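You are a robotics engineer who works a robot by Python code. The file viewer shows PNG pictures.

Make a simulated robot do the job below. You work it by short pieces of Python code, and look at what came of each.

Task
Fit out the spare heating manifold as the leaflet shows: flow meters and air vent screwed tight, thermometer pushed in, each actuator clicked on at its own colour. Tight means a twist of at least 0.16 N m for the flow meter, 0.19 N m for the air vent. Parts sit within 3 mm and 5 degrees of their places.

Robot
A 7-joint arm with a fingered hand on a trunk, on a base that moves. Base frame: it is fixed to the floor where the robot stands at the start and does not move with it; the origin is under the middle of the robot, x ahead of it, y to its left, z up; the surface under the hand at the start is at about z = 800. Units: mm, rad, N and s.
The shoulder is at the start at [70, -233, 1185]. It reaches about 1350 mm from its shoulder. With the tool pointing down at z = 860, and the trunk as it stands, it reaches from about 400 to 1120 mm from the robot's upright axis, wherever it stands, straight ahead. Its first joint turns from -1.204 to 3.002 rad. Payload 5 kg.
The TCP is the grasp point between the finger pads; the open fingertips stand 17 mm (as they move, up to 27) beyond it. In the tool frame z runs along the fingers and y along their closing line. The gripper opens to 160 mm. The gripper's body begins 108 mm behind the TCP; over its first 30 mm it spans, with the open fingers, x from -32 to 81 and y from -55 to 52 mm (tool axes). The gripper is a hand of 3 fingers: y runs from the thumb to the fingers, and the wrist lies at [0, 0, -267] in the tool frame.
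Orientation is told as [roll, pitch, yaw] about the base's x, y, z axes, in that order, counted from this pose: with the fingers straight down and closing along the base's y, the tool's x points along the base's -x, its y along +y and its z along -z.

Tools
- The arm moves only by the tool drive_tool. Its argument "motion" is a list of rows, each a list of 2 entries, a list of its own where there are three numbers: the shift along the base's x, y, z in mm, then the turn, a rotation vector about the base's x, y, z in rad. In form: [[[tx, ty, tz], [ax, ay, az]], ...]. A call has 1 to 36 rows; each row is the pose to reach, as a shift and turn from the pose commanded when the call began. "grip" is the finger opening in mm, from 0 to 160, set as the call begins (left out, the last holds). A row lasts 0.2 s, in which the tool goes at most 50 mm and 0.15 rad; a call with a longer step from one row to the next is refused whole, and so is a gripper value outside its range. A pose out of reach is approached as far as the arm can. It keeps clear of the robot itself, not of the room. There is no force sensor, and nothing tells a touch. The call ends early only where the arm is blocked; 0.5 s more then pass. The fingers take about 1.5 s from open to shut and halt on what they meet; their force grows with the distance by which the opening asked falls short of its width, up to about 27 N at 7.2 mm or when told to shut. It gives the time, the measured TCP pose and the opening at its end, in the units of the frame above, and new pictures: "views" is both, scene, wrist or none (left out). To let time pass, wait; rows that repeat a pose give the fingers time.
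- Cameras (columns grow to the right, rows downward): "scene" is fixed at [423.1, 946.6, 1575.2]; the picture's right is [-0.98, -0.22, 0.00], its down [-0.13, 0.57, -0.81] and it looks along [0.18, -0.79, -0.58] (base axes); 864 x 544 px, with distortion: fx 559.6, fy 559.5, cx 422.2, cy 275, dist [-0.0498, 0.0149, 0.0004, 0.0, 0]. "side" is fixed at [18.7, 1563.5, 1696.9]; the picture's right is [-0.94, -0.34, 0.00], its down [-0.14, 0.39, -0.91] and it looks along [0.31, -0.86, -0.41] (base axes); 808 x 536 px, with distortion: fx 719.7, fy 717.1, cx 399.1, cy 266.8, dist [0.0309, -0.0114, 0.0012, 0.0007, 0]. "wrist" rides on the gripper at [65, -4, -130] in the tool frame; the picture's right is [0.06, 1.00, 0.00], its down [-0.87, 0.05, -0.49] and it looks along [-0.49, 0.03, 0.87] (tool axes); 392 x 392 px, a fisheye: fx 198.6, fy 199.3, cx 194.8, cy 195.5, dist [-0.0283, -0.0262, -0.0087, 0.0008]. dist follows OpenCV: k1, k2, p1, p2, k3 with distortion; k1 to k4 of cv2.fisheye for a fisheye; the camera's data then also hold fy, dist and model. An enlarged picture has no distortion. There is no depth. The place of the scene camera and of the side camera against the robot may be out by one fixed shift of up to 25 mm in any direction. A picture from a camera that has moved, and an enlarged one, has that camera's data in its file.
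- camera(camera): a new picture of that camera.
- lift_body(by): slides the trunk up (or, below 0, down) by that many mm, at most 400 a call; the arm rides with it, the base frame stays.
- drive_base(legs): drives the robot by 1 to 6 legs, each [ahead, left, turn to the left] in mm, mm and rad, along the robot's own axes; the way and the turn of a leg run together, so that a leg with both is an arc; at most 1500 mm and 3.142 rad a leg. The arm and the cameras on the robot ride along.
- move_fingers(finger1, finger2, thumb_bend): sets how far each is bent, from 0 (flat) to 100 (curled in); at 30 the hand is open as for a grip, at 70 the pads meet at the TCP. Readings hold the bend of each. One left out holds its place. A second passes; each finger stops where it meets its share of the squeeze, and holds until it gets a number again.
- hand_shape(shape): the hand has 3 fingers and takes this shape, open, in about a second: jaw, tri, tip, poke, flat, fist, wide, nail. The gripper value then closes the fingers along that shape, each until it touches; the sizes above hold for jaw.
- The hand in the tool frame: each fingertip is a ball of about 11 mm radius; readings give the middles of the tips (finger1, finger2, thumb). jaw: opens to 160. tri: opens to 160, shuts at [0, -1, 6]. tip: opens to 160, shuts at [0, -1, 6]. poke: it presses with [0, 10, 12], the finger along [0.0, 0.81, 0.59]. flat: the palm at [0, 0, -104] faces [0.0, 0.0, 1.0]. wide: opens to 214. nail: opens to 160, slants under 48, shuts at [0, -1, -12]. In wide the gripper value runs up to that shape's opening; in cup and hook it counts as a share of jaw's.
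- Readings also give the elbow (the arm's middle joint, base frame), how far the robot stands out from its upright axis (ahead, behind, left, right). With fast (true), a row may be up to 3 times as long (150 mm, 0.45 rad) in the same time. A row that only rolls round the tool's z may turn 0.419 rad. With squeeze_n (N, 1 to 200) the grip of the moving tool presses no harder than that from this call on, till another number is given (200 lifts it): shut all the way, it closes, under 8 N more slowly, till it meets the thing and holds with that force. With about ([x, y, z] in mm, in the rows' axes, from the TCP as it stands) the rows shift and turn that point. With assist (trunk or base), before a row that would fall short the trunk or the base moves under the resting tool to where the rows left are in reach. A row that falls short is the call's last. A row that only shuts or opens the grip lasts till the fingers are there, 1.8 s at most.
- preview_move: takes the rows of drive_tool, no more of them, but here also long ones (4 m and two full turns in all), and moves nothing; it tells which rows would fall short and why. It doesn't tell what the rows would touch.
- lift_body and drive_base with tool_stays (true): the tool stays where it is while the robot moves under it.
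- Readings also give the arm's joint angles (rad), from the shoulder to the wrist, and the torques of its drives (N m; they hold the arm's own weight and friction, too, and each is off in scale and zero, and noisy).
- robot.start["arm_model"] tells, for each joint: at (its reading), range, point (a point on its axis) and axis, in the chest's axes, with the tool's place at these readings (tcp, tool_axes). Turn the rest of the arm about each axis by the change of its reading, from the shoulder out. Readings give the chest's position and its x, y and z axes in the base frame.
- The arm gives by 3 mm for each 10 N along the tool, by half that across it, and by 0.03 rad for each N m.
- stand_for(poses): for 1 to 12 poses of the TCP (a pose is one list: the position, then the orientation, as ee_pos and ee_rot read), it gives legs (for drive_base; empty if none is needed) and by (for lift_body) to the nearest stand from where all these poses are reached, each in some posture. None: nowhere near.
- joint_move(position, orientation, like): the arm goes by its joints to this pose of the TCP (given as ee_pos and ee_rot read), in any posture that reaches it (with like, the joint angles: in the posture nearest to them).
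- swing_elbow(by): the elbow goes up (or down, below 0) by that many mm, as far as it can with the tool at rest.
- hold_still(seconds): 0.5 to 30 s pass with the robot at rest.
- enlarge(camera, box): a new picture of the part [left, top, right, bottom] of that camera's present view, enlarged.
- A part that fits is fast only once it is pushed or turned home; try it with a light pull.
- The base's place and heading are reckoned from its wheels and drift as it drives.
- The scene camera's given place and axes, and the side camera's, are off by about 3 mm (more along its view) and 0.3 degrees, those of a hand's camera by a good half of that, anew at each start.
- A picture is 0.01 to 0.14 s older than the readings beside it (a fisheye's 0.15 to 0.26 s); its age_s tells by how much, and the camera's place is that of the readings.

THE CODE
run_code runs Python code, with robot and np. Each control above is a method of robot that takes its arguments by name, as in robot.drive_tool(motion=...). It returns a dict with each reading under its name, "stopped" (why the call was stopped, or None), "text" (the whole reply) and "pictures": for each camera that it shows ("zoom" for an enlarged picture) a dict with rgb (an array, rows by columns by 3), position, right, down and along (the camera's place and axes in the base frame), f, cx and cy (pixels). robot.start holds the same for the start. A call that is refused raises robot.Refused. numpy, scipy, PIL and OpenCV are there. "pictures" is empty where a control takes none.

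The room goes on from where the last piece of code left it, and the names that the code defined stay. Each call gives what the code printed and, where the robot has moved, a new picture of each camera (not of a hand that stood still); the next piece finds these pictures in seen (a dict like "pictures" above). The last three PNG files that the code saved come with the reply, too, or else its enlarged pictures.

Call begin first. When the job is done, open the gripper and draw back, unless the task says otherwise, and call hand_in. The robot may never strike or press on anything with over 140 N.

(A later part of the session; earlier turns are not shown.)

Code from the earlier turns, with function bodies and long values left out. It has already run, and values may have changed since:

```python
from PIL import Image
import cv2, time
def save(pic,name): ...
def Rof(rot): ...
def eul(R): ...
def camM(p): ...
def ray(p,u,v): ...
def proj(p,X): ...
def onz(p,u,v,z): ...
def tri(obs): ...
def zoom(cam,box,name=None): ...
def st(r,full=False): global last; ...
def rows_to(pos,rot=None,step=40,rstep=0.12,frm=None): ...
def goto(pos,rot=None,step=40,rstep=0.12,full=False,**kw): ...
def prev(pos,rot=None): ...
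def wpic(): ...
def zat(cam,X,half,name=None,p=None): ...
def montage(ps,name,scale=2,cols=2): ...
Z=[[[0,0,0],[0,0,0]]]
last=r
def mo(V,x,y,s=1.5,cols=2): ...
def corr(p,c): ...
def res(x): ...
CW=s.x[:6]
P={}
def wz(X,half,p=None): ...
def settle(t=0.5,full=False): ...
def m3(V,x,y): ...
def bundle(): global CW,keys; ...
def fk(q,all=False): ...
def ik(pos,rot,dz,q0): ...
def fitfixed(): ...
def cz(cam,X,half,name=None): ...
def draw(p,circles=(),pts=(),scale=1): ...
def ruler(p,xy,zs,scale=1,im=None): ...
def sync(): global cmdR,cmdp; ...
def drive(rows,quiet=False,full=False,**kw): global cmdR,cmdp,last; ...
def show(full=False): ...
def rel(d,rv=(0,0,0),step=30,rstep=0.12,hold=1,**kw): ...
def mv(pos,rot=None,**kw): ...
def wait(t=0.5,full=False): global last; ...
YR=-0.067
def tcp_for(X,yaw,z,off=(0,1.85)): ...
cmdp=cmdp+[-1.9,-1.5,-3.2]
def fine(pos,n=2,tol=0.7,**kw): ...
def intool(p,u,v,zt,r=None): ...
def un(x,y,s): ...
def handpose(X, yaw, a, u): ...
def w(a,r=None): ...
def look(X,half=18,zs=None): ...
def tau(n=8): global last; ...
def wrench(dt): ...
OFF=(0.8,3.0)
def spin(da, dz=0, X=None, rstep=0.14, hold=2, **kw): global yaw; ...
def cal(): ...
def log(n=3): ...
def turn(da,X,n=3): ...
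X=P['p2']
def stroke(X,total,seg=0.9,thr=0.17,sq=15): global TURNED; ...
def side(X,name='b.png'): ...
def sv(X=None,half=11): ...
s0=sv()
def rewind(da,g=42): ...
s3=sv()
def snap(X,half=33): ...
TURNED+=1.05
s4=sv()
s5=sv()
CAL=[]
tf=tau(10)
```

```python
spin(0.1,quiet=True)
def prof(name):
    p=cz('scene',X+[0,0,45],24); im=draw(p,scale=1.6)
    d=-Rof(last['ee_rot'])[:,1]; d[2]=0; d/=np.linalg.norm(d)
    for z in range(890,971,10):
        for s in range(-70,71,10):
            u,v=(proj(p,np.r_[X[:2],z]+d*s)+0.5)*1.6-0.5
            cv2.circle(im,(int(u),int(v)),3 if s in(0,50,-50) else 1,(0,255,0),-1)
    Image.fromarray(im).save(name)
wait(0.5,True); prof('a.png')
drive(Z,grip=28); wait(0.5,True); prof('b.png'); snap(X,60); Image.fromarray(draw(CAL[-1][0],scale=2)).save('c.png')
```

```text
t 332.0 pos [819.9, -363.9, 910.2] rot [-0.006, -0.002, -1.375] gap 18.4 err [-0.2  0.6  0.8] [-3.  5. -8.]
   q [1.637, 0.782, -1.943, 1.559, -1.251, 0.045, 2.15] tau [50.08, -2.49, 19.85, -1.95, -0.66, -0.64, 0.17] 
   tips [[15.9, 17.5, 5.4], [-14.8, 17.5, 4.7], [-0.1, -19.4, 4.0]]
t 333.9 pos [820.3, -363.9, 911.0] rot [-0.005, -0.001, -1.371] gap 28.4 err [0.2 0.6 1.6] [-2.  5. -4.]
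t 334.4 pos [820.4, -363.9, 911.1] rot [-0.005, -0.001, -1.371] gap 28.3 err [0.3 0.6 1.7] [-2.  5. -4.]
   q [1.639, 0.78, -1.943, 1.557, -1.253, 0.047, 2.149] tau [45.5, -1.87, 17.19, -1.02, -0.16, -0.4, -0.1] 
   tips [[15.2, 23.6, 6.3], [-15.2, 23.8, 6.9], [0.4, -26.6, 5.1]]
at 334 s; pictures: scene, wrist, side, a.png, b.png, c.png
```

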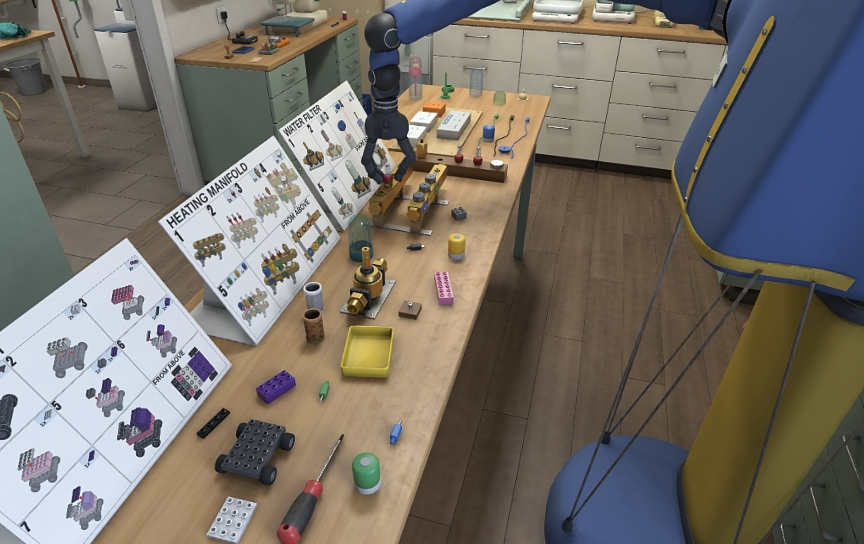

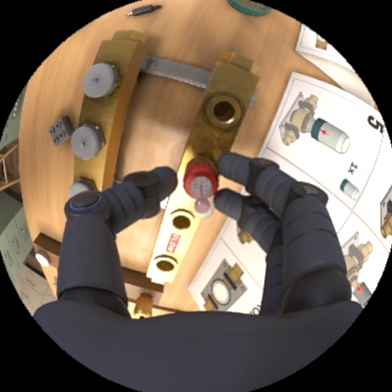

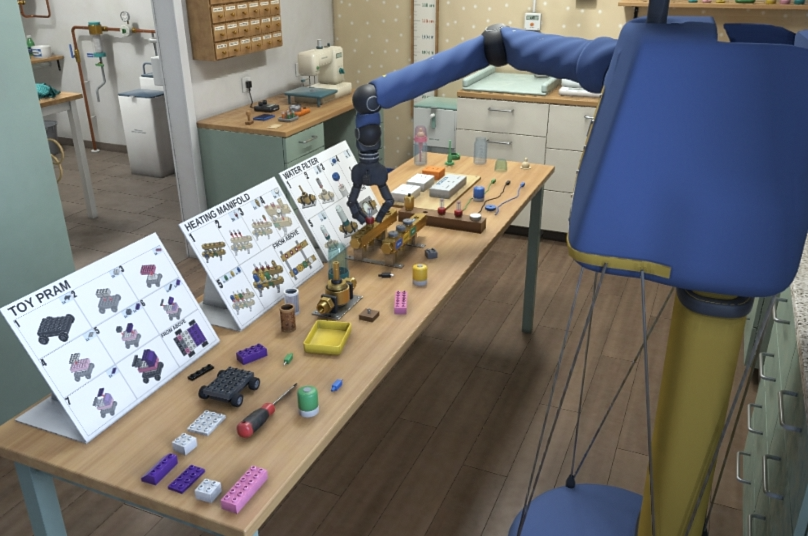

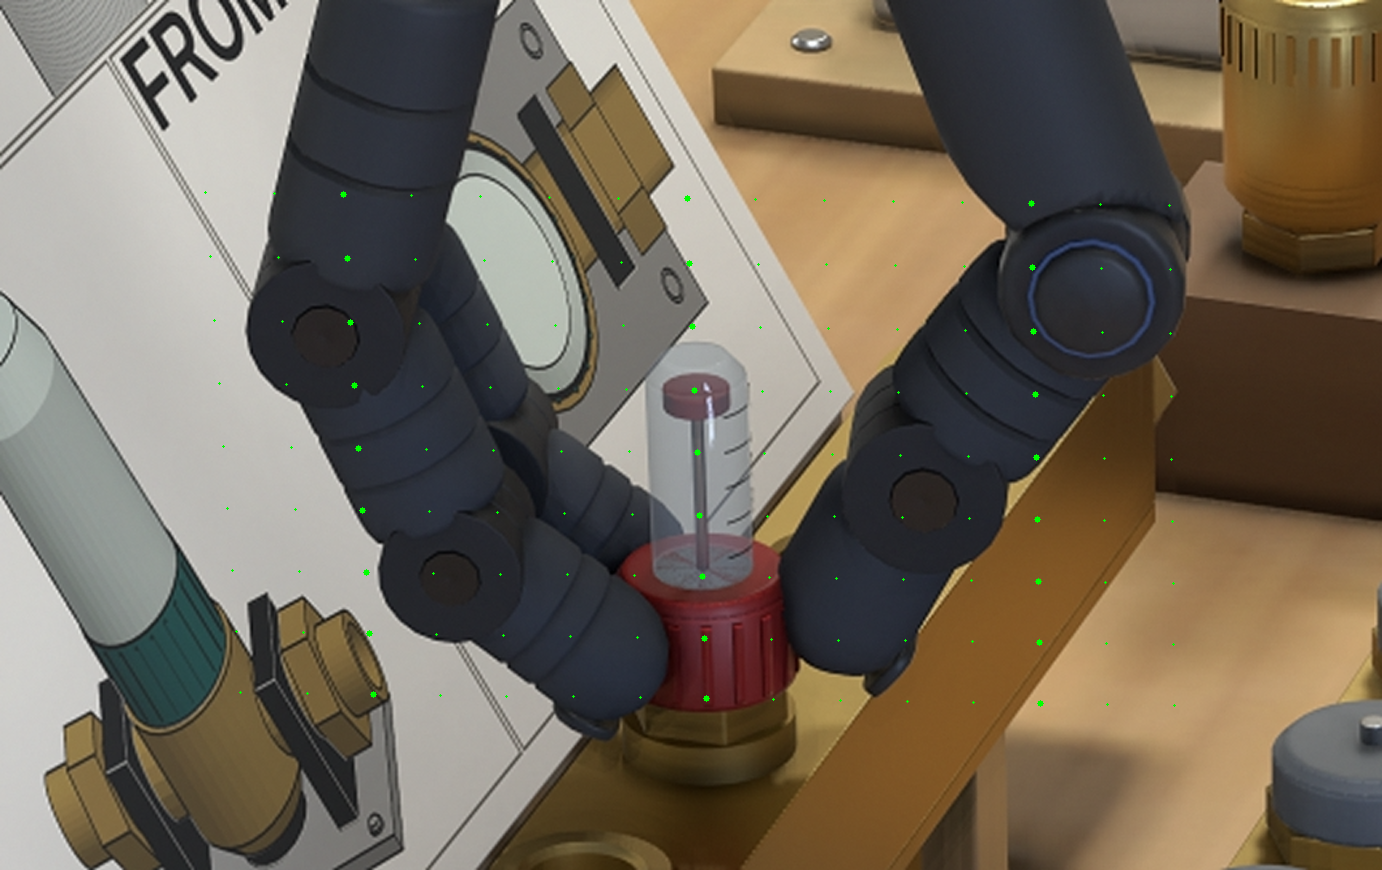

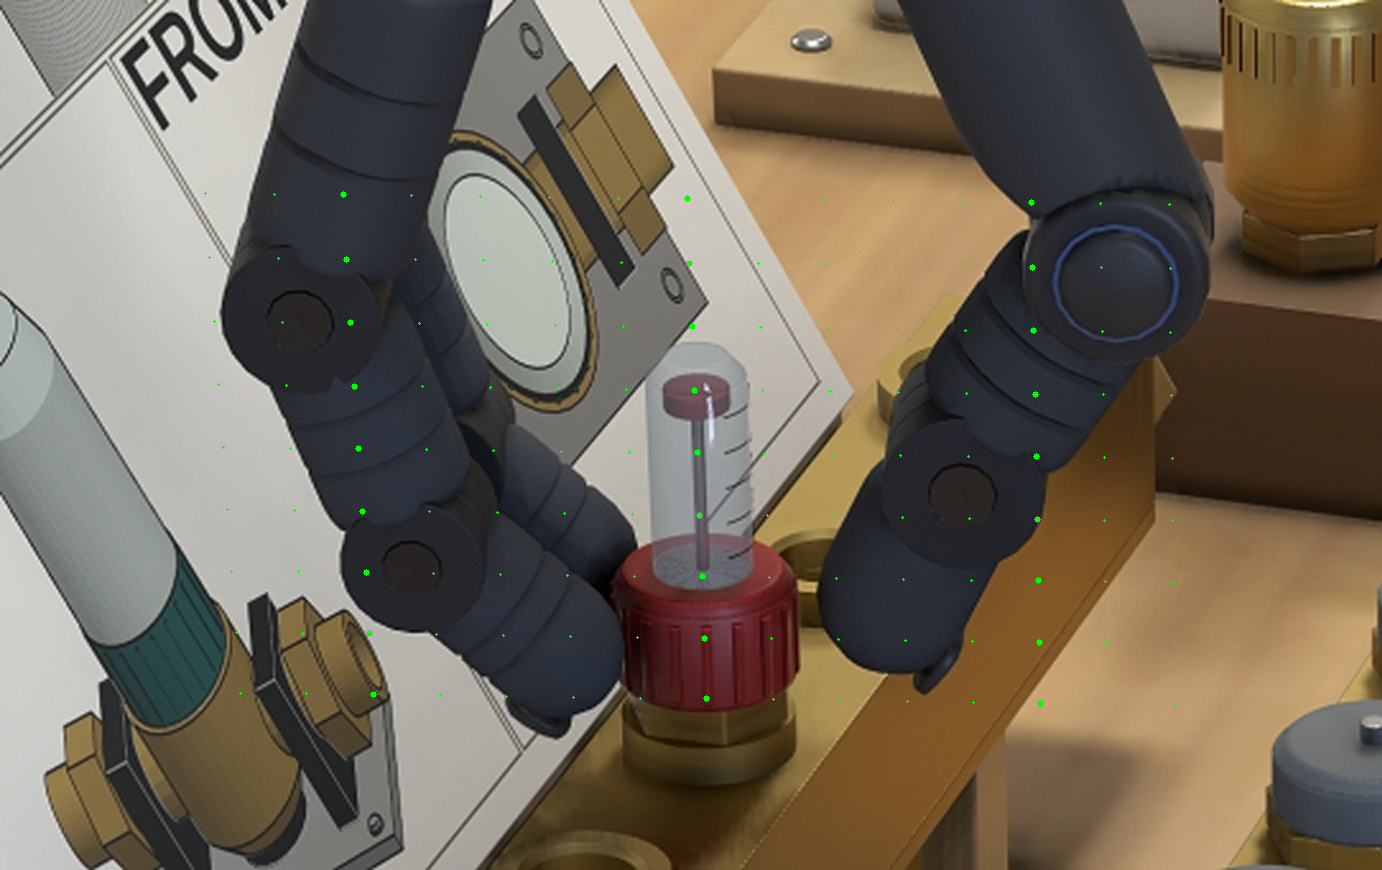

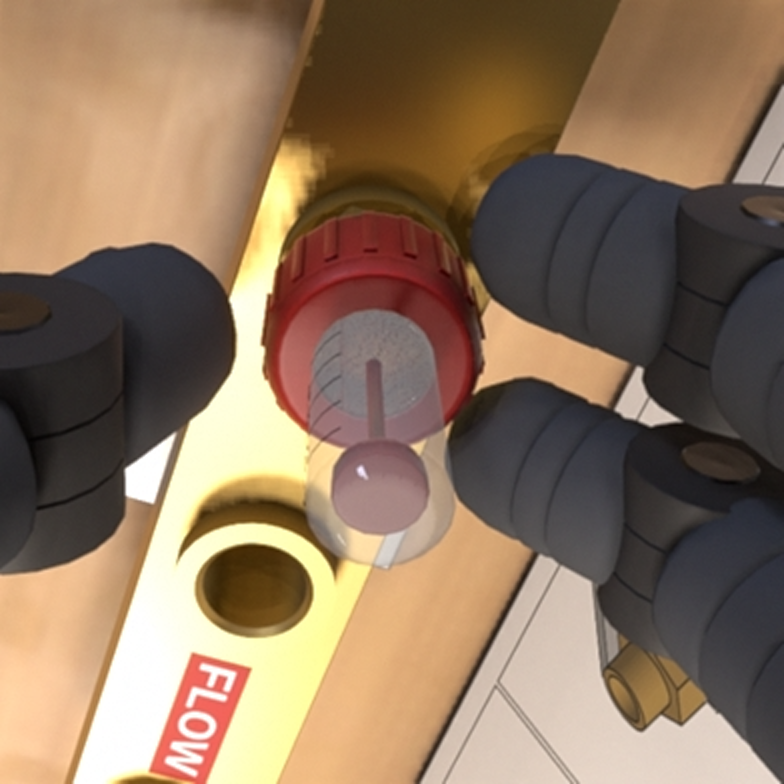

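```python
drive(Z,grip=40,quiet=True)
rel([0,0,50],step=12,quiet=True); rel([0,0,45],step=25)
print(last['chest position'],last['trunk travel left (down, up)'])
T=tcp_for(P['f2'],YR,925,OFF)
mv([T[0],T[1],1000],[0,0,YR],step=35); yaw=YR
mv(T,step=20); wait(1.0); fine(T); wait(0.8,full=True)
def rackview(k,name='a.png'):
    pw=cz('wrist',[*P[k][:2],870],45)
    Image.fromarray(draw(pw,[([*P[k][:2],860],13.2),([*P[k][:2],846],13.2),([*P[k][:2],889.5],5)],scale=2.5)).save(name); return pw
pw=rackview('f2')
```

```text
t 337.4 pos [820.5, -365.7, 1006.6] rot [-0.005, -0.001, -1.371] gap 40.0 err [ 0.4 -1.2  2.2] [-2.  5. -4.]
[7.1, -7.5, 1393.3] [-785.0, 155.0]
t 340.2 pos [681.2, -650.2, 999.6] rot [-0.003, -0.005, -0.068] gap 40.0 err [ 3.1  1.2 -0.4] [-3. -5. -1.]
t 341.6 pos [676.9, -649.8, 926.7] rot [-0.002, -0.003, -0.07] gap 40.0 err [-1.2  1.6  1.7] [-2. -3. -3.]
t 342.6 pos [677.0, -650.0, 926.5] rot [-0.002, -0.003, -0.07] gap 40.0 err [-1.1  1.4  1.5] [-2. -3. -3.]
t 343.3 pos [679.7, -651.8, 924.5] rot [-0.002, -0.003, -0.07] gap 40.0 err [0.6 0.9 0.9] [-2. -3. -3.]
t 344.0 pos [677.0, -651.2, 925.7] rot [-0.002, -0.003, -0.07] gap 40.0 err [-0.7  1.2  1.6] [-2. -3. -3.]
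t 344.8 pos [677.0, -651.3, 925.6] rot [-0.002, -0.003, -0.07] gap 40.0 err [-0.7  1.1  1.5] [-2. -3. -3.]
   q [1.855, 1.227, -2.19, 1.651, -1.211, 0.058, 0.476] tau [29.81, -9.76, 16.76, -1.35, -0.2, -0.32, 0.17] 
   tips [[15.2, 30.4, 6.3], [-14.8, 30.1, 6.3], [0.6, -31.9, 4.8]]
at 345 s; pictures: scene, wrist, side, a.png
```

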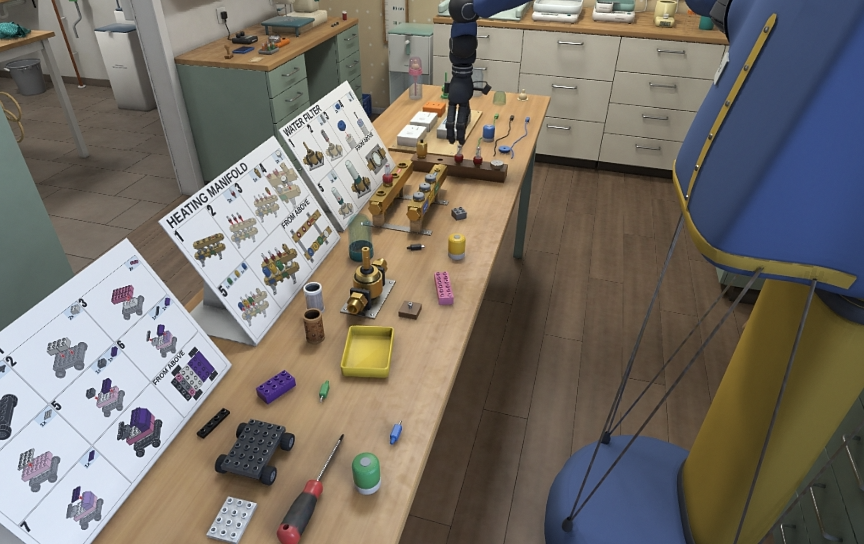

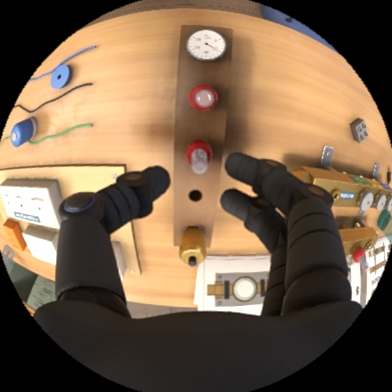

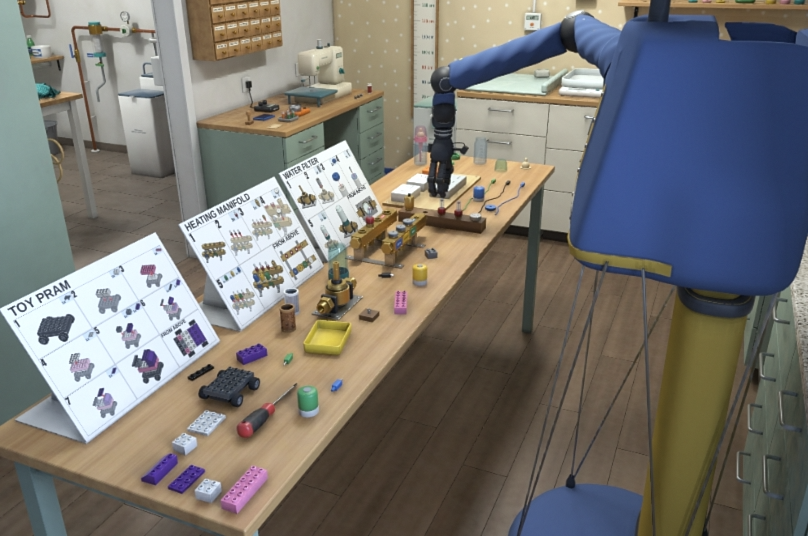

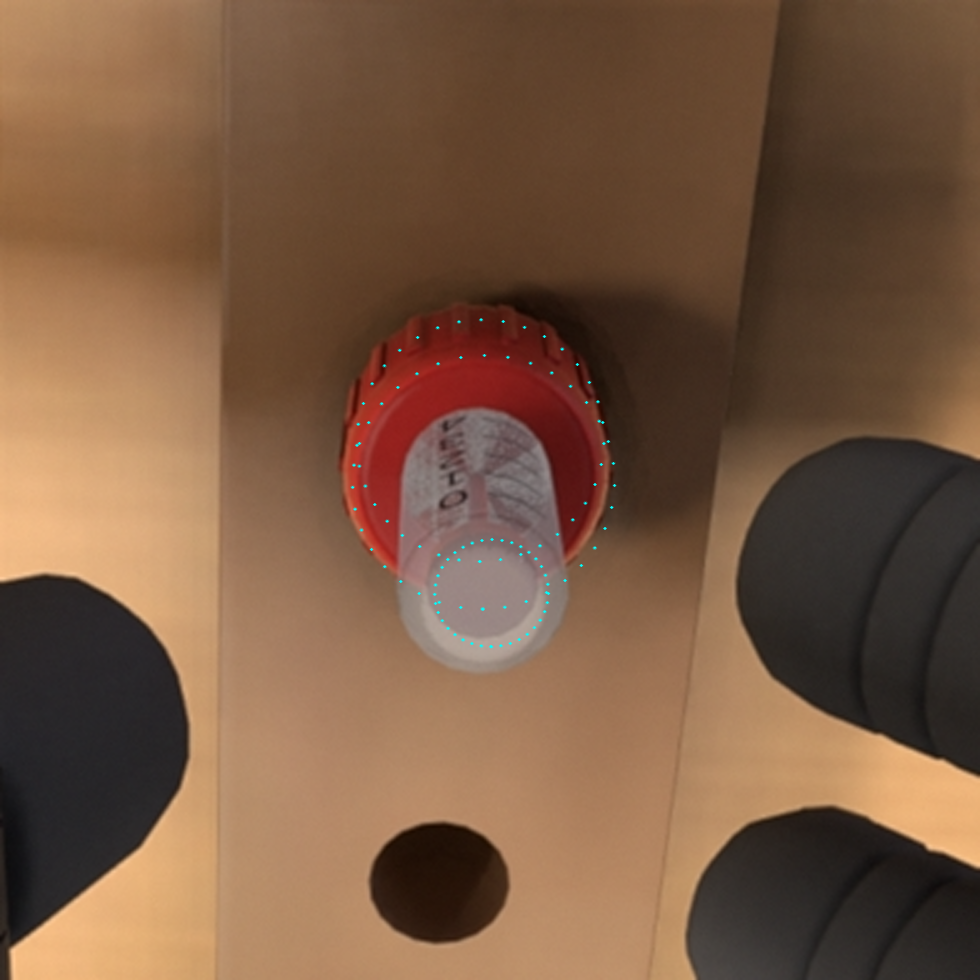

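```python
P['f2'][:2]+=[-0.6,-0.7]
cmdp=cmdp+[0,1.0,1.2]
def pickfm(k):
    T=tcp_for(P[k],YR,861,OFF)
    mv(T+[0,0,12],[0,0,YR],step=15,grip=40); mv(T,step=6,hold=2); wait(0.5); fine(T); wait(0.5)
    p0=cz('wrist',w([1,3,-4]),40)
    drive(Z,grip=0,squeeze_n=15); wait(full=True)
    p1=cz('wrist',w([1,3,-4]),40)
    rel([0,0,30],step=4); rel([0,0,70],step=15); wait(0.8,full=True)
    p2=cz('wrist',w([1,3,-4]),40)
    montage([p0,p1],'b.png',1.5); Image.fromarray(draw(p2,[(w([*OFF,0]),7.5),(w([*OFF,-28]),5),(w([*OFF,46]),4.5)],scale=2.5)).save('a.png')
    return p2
pw=pickfm('f2')
```

```text
t 346.1 pos [677.1, -651.7, 871.4] rot [-0.002, -0.002, -0.07] gap 40.0 err [-0.4  0.4 -1.6] [-2. -2. -3.]
t 347.0 pos [677.7, -651.6, 860.7] rot [-0.002, -0.003, -0.07] gap 40.0 err [ 0.2  0.5 -0.3] [-2. -3. -3.]
t 347.5 pos [677.8, -651.6, 860.6] rot [-0.002, -0.003, -0.07] gap 40.0 err [ 0.3  0.5 -0.4] [-2. -3. -3.]
t 348.2 pos [677.8, -651.5, 860.7] rot [-0.002, -0.003, -0.07] gap 40.0 err [ 0.6  1.1 -0.7] [-2. -3. -3.]
t 348.9 pos [677.2, -652.6, 860.8] rot [-0.002, -0.003, -0.07] gap 40.0 err [ 0.2  0.6 -0.8] [-2. -3. -3.]
t 349.4 pos [677.2, -652.6, 860.8] rot [-0.002, -0.003, -0.07] gap 40.0 err [ 0.2  0.6 -0.8] [-2. -3. -3.]
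t 351.3 pos [677.1, -652.2, 860.6] rot [0.0, -0.003, -0.07] gap 17.7 err [ 0.1  1.  -1. ] [-0. -3. -3.]
t 351.8 pos [677.0, -652.3, 860.6] rot [0.0, -0.003, -0.07] gap 17.6 err [ 0.   0.9 -1. ] [-0. -3. -3.]
   q [1.74, 1.201, -2.187, 1.606, -1.107, 0.037, 0.466] tau [31.32, -5.14, 16.34, -1.07, -0.45, -0.65, 0.01] 
   tips [[15.0, 20.0, 5.2], [-14.5, 17.4, 6.2], [-0.2, -19.9, 4.8]]
t 353.8 pos [675.9, -654.4, 890.7] rot [-0.002, -0.003, -0.07] gap 17.4 err [-1.1 -1.2 -0.9] [-2. -3. -3.]
t 355.3 pos [676.5, -653.4, 960.6] rot [-0.002, -0.003, -0.07] gap 17.2 err [-0.5 -0.2 -1. ] [-2. -3. -3.]
t 356.1 pos [676.4, -653.4, 960.4] rot [-0.002, -0.003, -0.07] gap 17.2 err [-0.6 -0.2 -1.2] [-2. -3. -3.]
   q [1.868, 1.253, -2.105, 1.665, -1.307, 0.058, 0.466] tau [29.13, -9.87, 17.98, -0.56, -0.1, -0.46, -0.11] 
   tips [[15.0, 20.0, 5.2], [-14.5, 17.4, 6.2], [-0.2, -19.9, 4.8]]
at 356 s; pictures: scene, wrist, side, b.png, a.png
```

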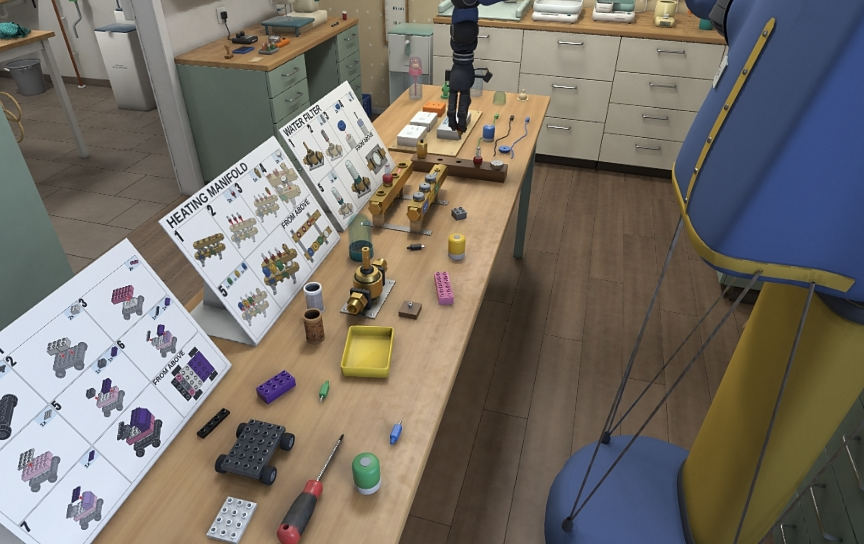

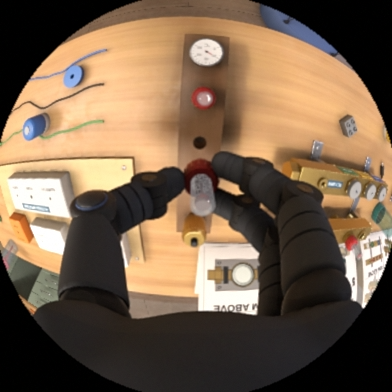

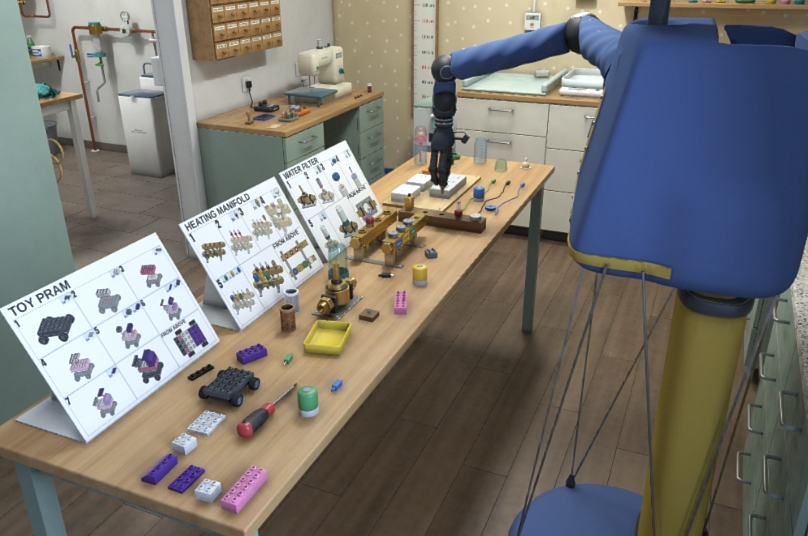

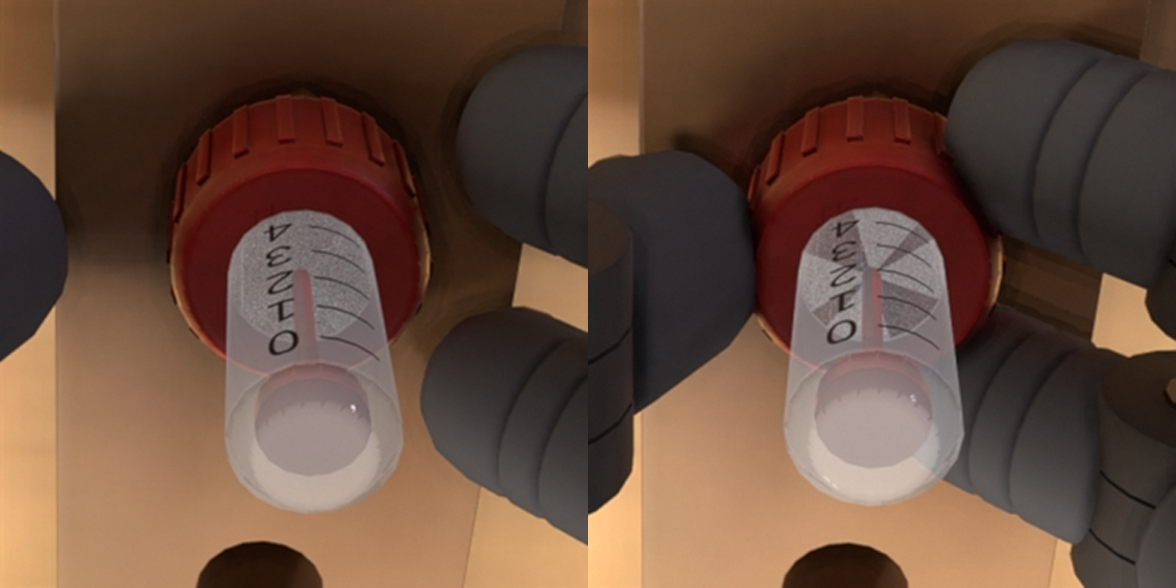

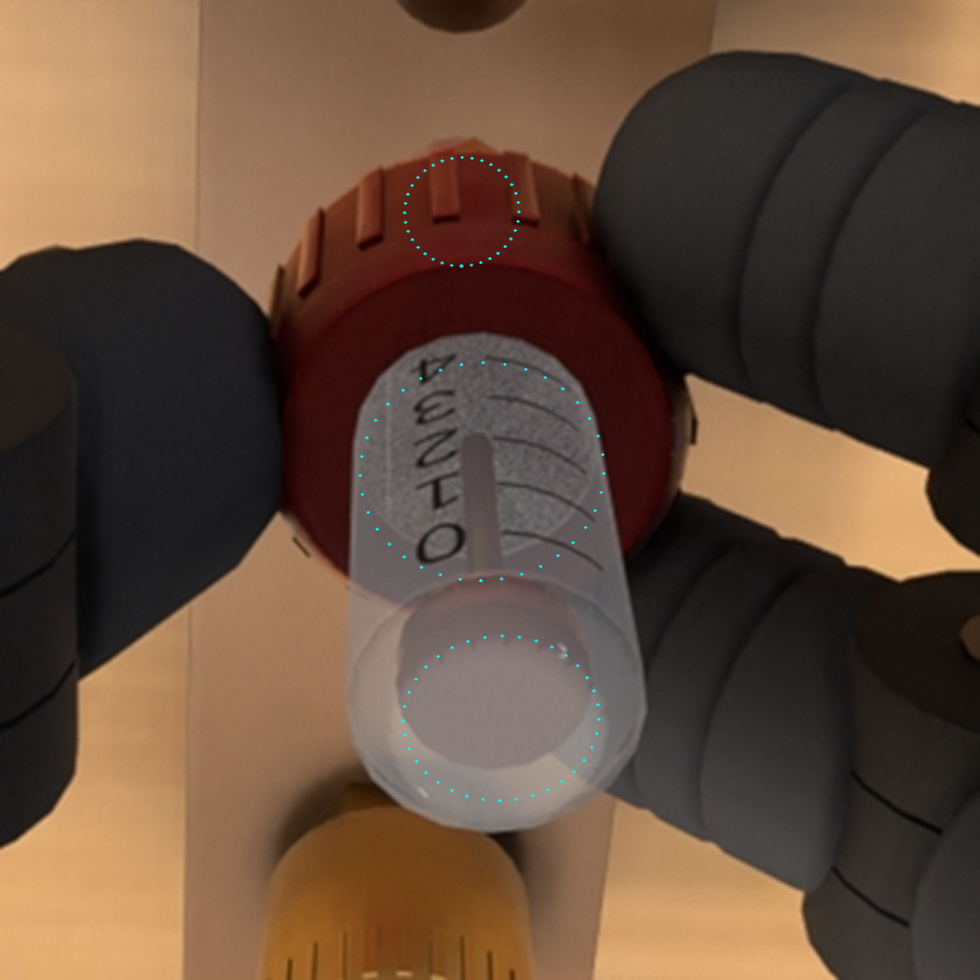

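```python
YM=np.pi/2-0.068
def over(k,A,U,yw,h=27,z0=1010):
    global yaw
    T,E=handpose(P[k]+[0,0,h],yw,A,U)
    mv([cmdp[0],cmdp[1],z0],step=25,quiet=True)
    mv([T[0],T[1],z0],E,step=30,quiet=True); yaw=yw
    mv([T[0],T[1],T[2]+38],step=15,quiet=True); wait(1.2)
    pa=cz('wrist',P[k],36)
    Image.fromarray(draw(pa,[(P[k],9),(P[k],13)],scale=2.2)).save('a.png')
    return T,E,pa
def checkins(k):
    ps=cz('scene',P[k]+[0,0,15],16); Image.fromarray(ruler(ps,P[k],range(890,930,10),1.2,draw(ps,[(P[k],13)],scale=1.2))).save('b.png')
    ps2=cz('side',P[k]+[0,0,15],16); Image.fromarray(ruler(ps2,P[k],range(890,930,10),1.2,draw(ps2,[(P[k],13)],scale=1.2))).save('c.png')
    return ps,ps2
P['p1']=np.array([826.9,-307.6,887.0]);P['p3']=np.array([819.5,-417.3,887.0]);P['p4']=np.array([814.8,-487.0,887.0])
A=np.array([2.2,2.7,26]);U=np.array([0,0,1.])
T,E,pa=over('p1',A,U,YM)
mv(T,step=10); wait(1.0); fine(T); wait(1.0,full=True); print(w(A))
checkins('p1');
```

```text
t 362.9 pos [828.0, -306.1, 978.4] rot [-0.007, -0.005, 1.503] gap 17.6 err [-1.7 -0.5  0.4] [ 5. -7.  0.]
t 364.1 pos [829.6, -306.2, 940.7] rot [-0.005, -0.006, 1.501] gap 17.6 err [-0.1 -0.6  0.7] [ 6. -5. -2.]
t 365.1 pos [829.5, -305.9, 941.0] rot [-0.007, -0.005, 1.501] gap 17.6 err [-0.2 -0.3  1. ] [ 5. -7. -2.]
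t 365.8 pos [829.8, -306.3, 938.7] rot [-0.007, -0.005, 1.501] gap 17.6 err [-0.2 -1.  -0.4] [ 5. -7. -2.]
t 366.5 pos [829.4, -305.2, 940.6] rot [-0.007, -0.005, 1.501] gap 17.6 err [-0.5 -0.5  0.3] [ 5. -7. -2.]
t 367.5 pos [829.4, -305.2, 940.4] rot [-0.007, -0.005, 1.501] gap 17.6 err [-0.5 -0.5  0.1] [ 5. -7. -2.]
   q [1.761, 0.684, -2.086, 1.595, -1.166, 0.129, -0.6] tau [48.13, -4.63, 15.63, -2.9, -0.06, -0.48, 0.06] 
   tips [[15.5, 19.2, 6.5], [-15.5, 15.7, 5.9], [-0.3, -19.8, 3.9]]
[ 826.74 -307.09  914.37]
at 368 s; pictures: scene, wrist, side, a.png, b.png, c.png
```

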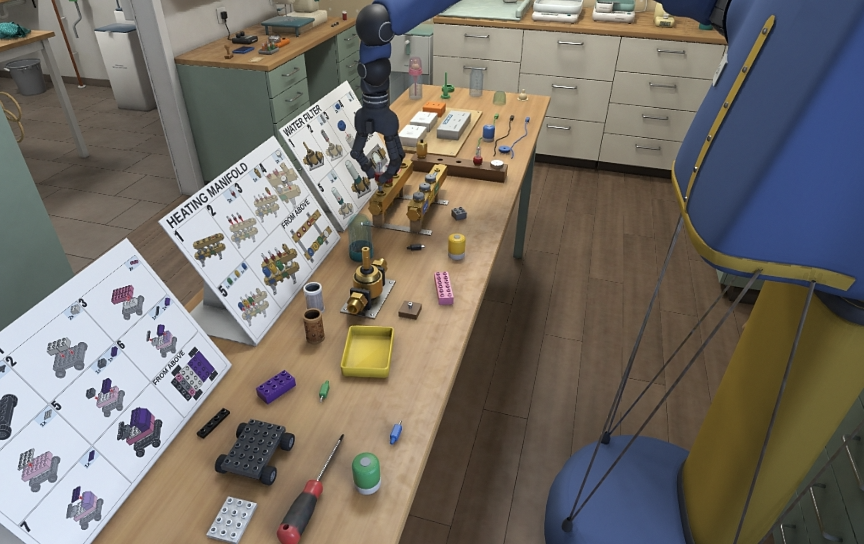

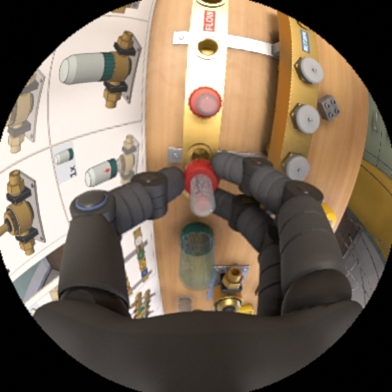

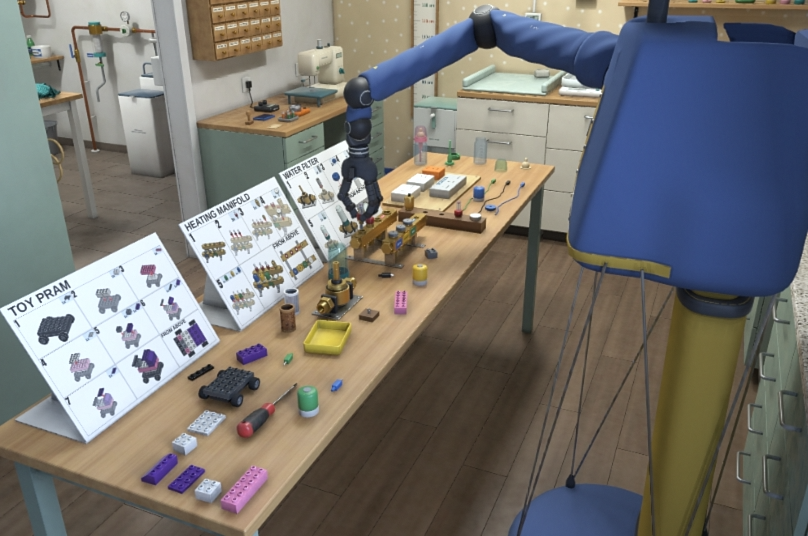

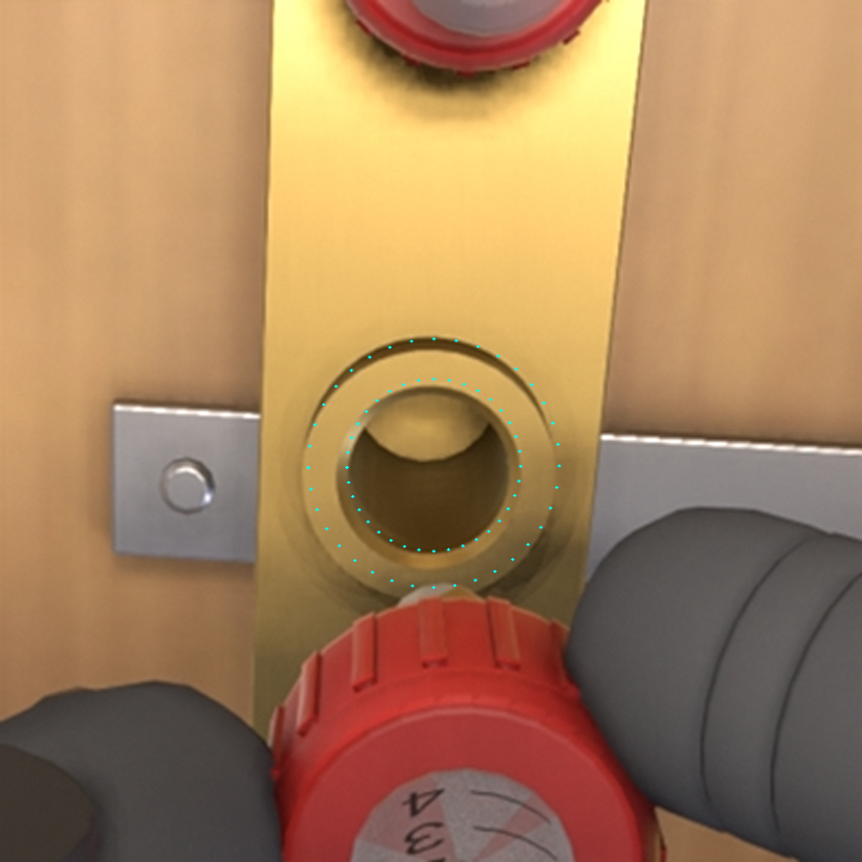

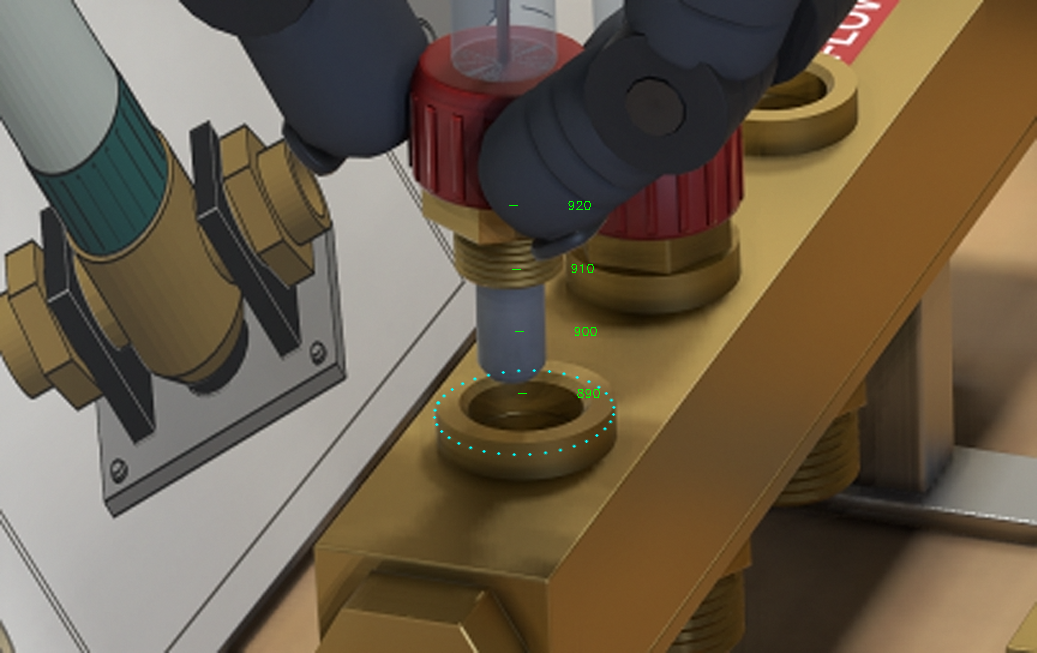

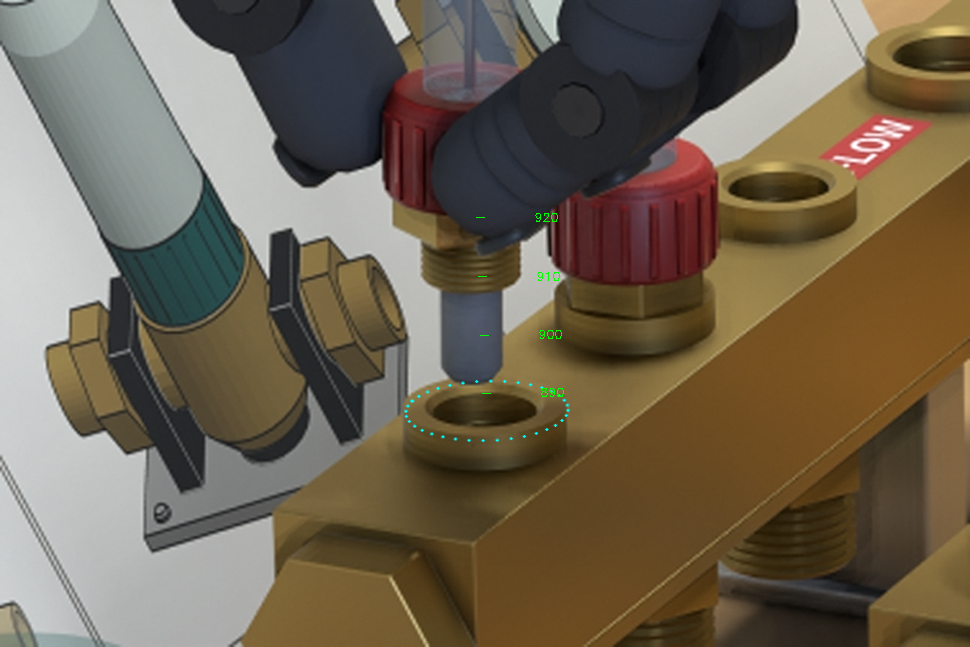

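```python
pw=cz('wrist',P['p1']+[0,0,10],36)
im1=draw(pw,[(P['p1'],9),(P['p1'],13),(w(A+U*20),4.5),(w(A-U*26),7.5)],scale=2)
rel([-1.3,-0.2,0],hold=3); wait(0.8)
pw=cz('wrist',P['p1']+[0,0,10],36)
im2=draw(pw,[(P['p1'],9),(P['p1'],13),(w(A+U*20),4.5),(w(A-U*26),7.5)],scale=2)
montage([im1,im2],'a.png',1); checkins('p1');
```

```text
t 368.4 pos [828.1, -305.0, 940.7] rot [-0.007, -0.005, 1.501] gap 17.6 err [-0.5 -0.1  0.4] [ 5. -7. -2.]
t 369.2 pos [828.1, -305.1, 940.8] rot [-0.007, -0.005, 1.501] gap 17.6 err [-0.5 -0.2  0.5] [ 5. -7. -2.]
at 369 s; pictures: scene, wrist, side, a.png, b.png, c.png
```

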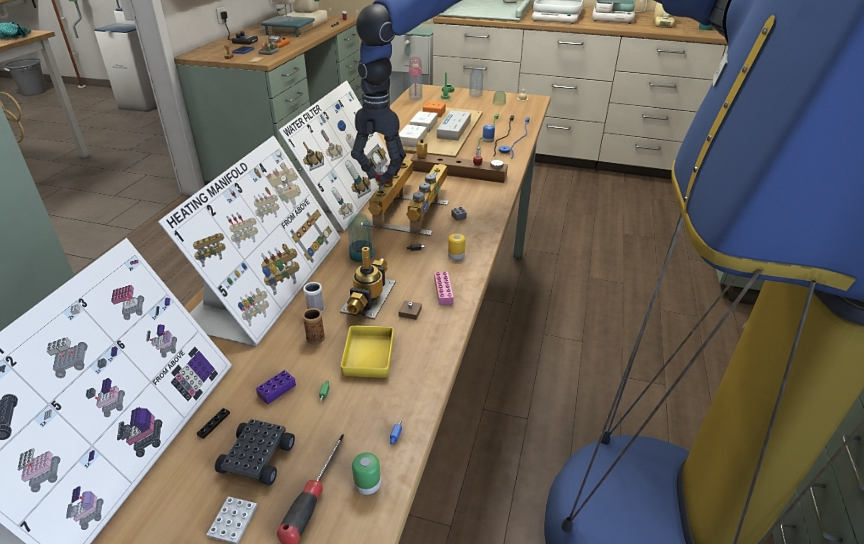

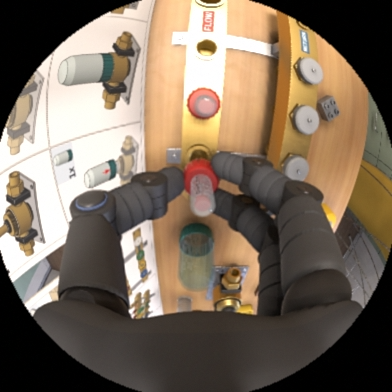

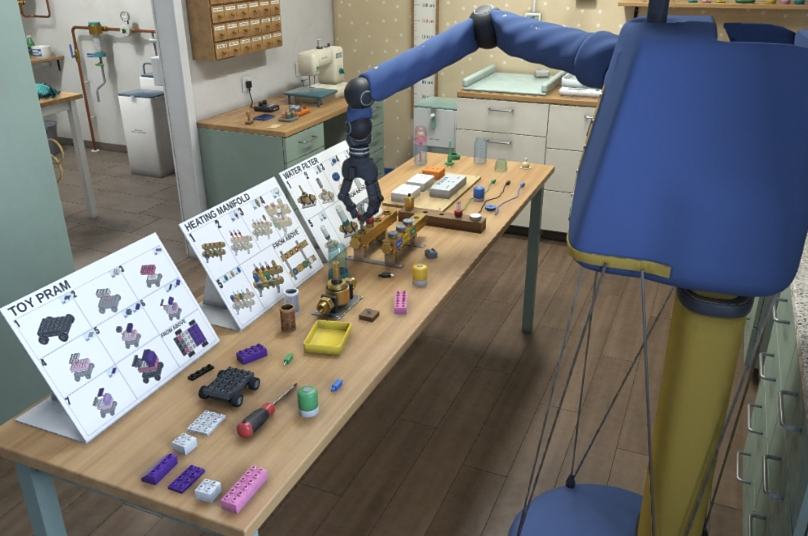

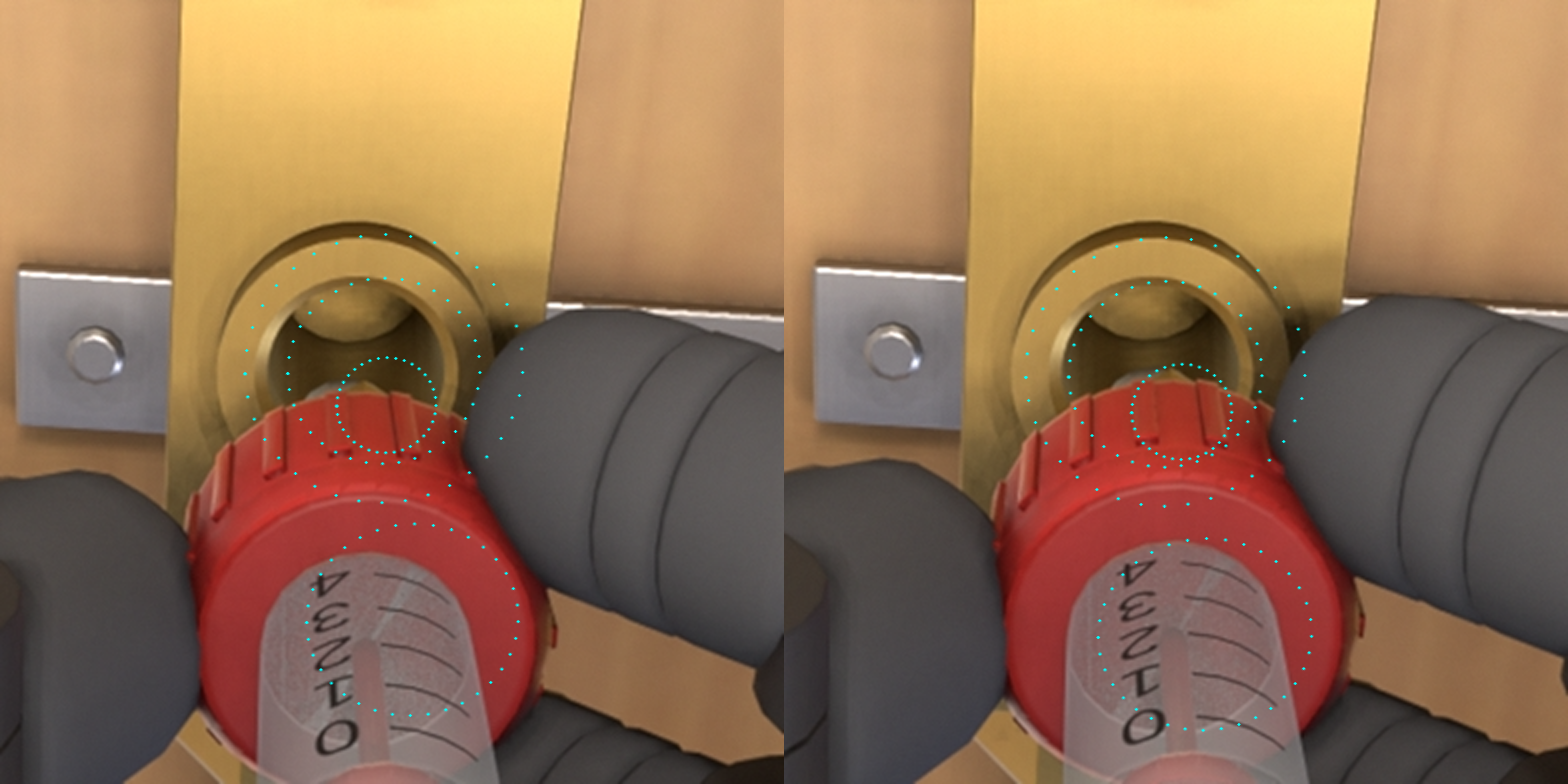

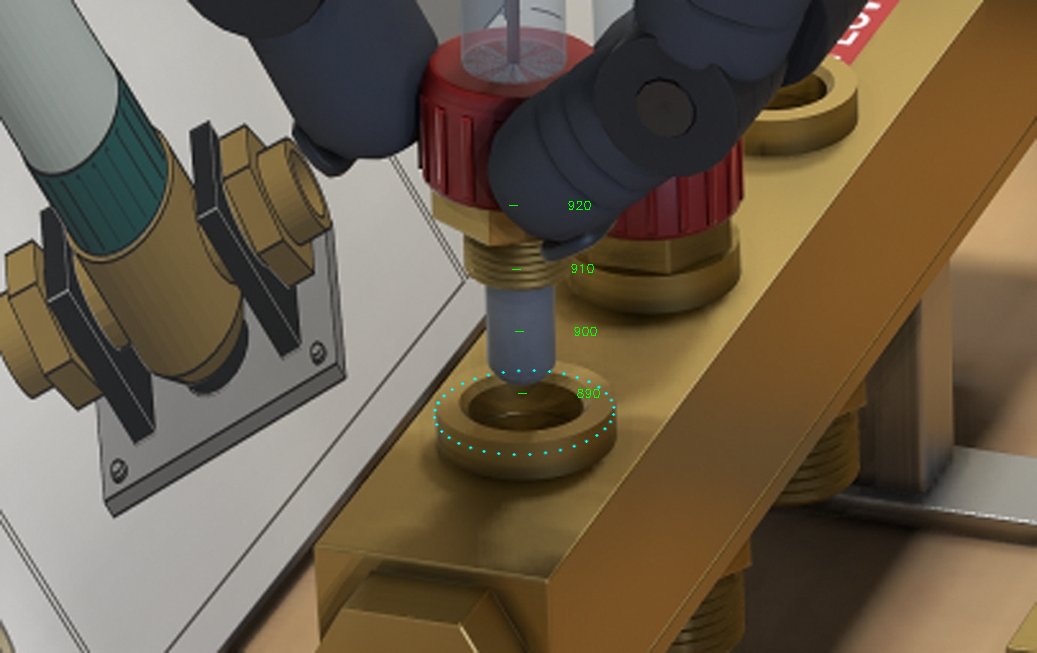

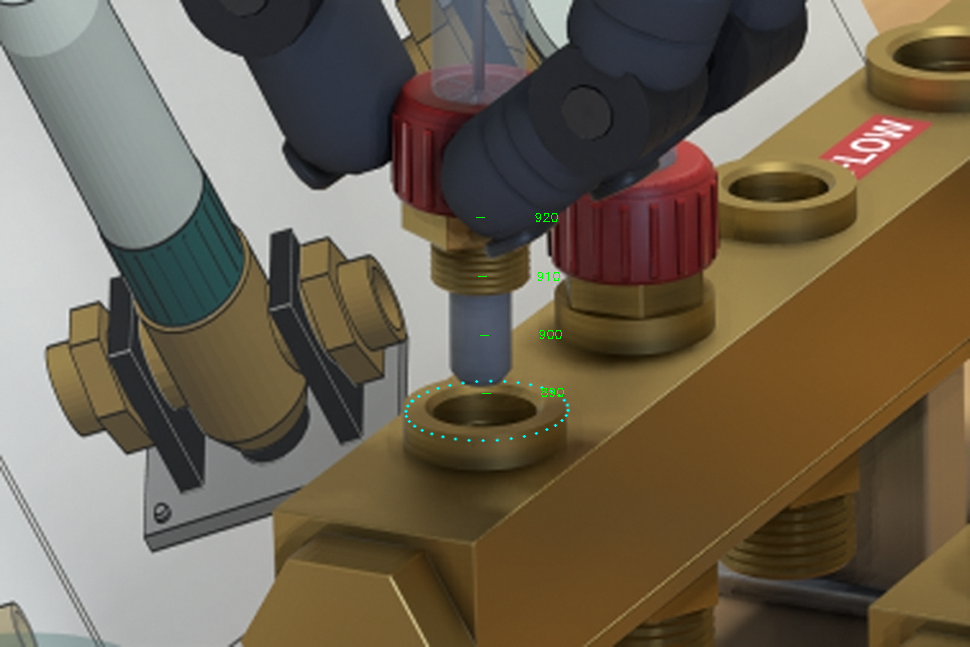

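```python
def intf(p,r):
    R=Rof(r['ee_rot']); return R.T@(np.array(p['position'])-r['ee_pos']), camM(p)@R
for i in range(2):
    r=robot.camera(camera='wrist'); print(r.keys()); p=r['pictures']['wrist']; print(p['position'],intf(p,last)[0],p['age_s'])
    z=zoom('wrist',[150,150,250,250]); print(z['position'],z['f'],z['cx'],z['cy'])
    wait(0.5)
for p,r in CAL: 
    a,M=intf(p,r); print(a,(M*1000).ravel())
a,M=intf(corr(robot.start['pictures']['wrist'],CW),robot.start); print(a,(M*1000).ravel())
a,M=intf(pw,last); print(a,(M*1000).ravel())
```

```text
dict_keys(['stopped', 'text', 'taken', 'pictures'])
[ 828.7 -371.3 1069.5] [  65.35   -6.12 -128.99] 0.184
[ 828.7 -371.3 1069.5] 737.6 174.3 177.5
t 369.7 pos [828.1, -305.0, 940.8] rot [-0.007, -0.005, 1.501] gap 17.6 err [-0.5 -0.1  0.5] [ 5. -7. -2.]
dict_keys(['stopped', 'text', 'taken', 'pictures'])
[ 828.7 -371.3 1069.6] [  65.45   -6.13 -129.09] 0.161
[ 828.7 -371.3 1069.6] 737.6 174.3 177.5
t 370.2 pos [828.1, -305.0, 940.8] rot [-0.007, -0.005, 1.501] gap 17.6 err [-0.5 -0.1  0.5] [ 5. -7. -2.]
[  64.37   -6.95 -130.19] [  61.78  998.12   -5.23 -871.01   51.39 -488.6  -487.32   34.9   872.49]
[  64.05   -6.49 -131.14] [  62.69  998.06   -4.47 -870.05   52.56 -490.07 -488.91   34.6   871.67]
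[  64.21   -5.35 -130.43] [  61.04  998.09   -3.26 -872.05   51.65 -486.75 -485.74   32.59  873.43]
[  65.31   -4.63 -130.84] [  62.73  998.05   -3.37 -869.73   53.03 -490.72 -489.55   33.82  871.34]
[  64.41   -5.49 -130.26] [  65.77  997.71   -6.   -870.6    54.55 -489.03 -487.58   37.46  872.21]
[  65.16   -7.18 -129.29] [  61.73  998.12   -2.23 -869.46   52.72 -491.07 -490.17   32.22  871.09]
[  63.84   -6.91 -130.35] [  62.1   998.13   -3.19 -869.19   52.54 -491.57 -490.42   33.34  870.86]
[  64.6    -8.5  -128.84] [  61.68  998.05   -3.87 -869.55   51.89 -491.11 -489.93   33.6   871.01]
at 370 s; pictures: scene, wrist, side, 682_zoom.png, 685_zoom.png
```

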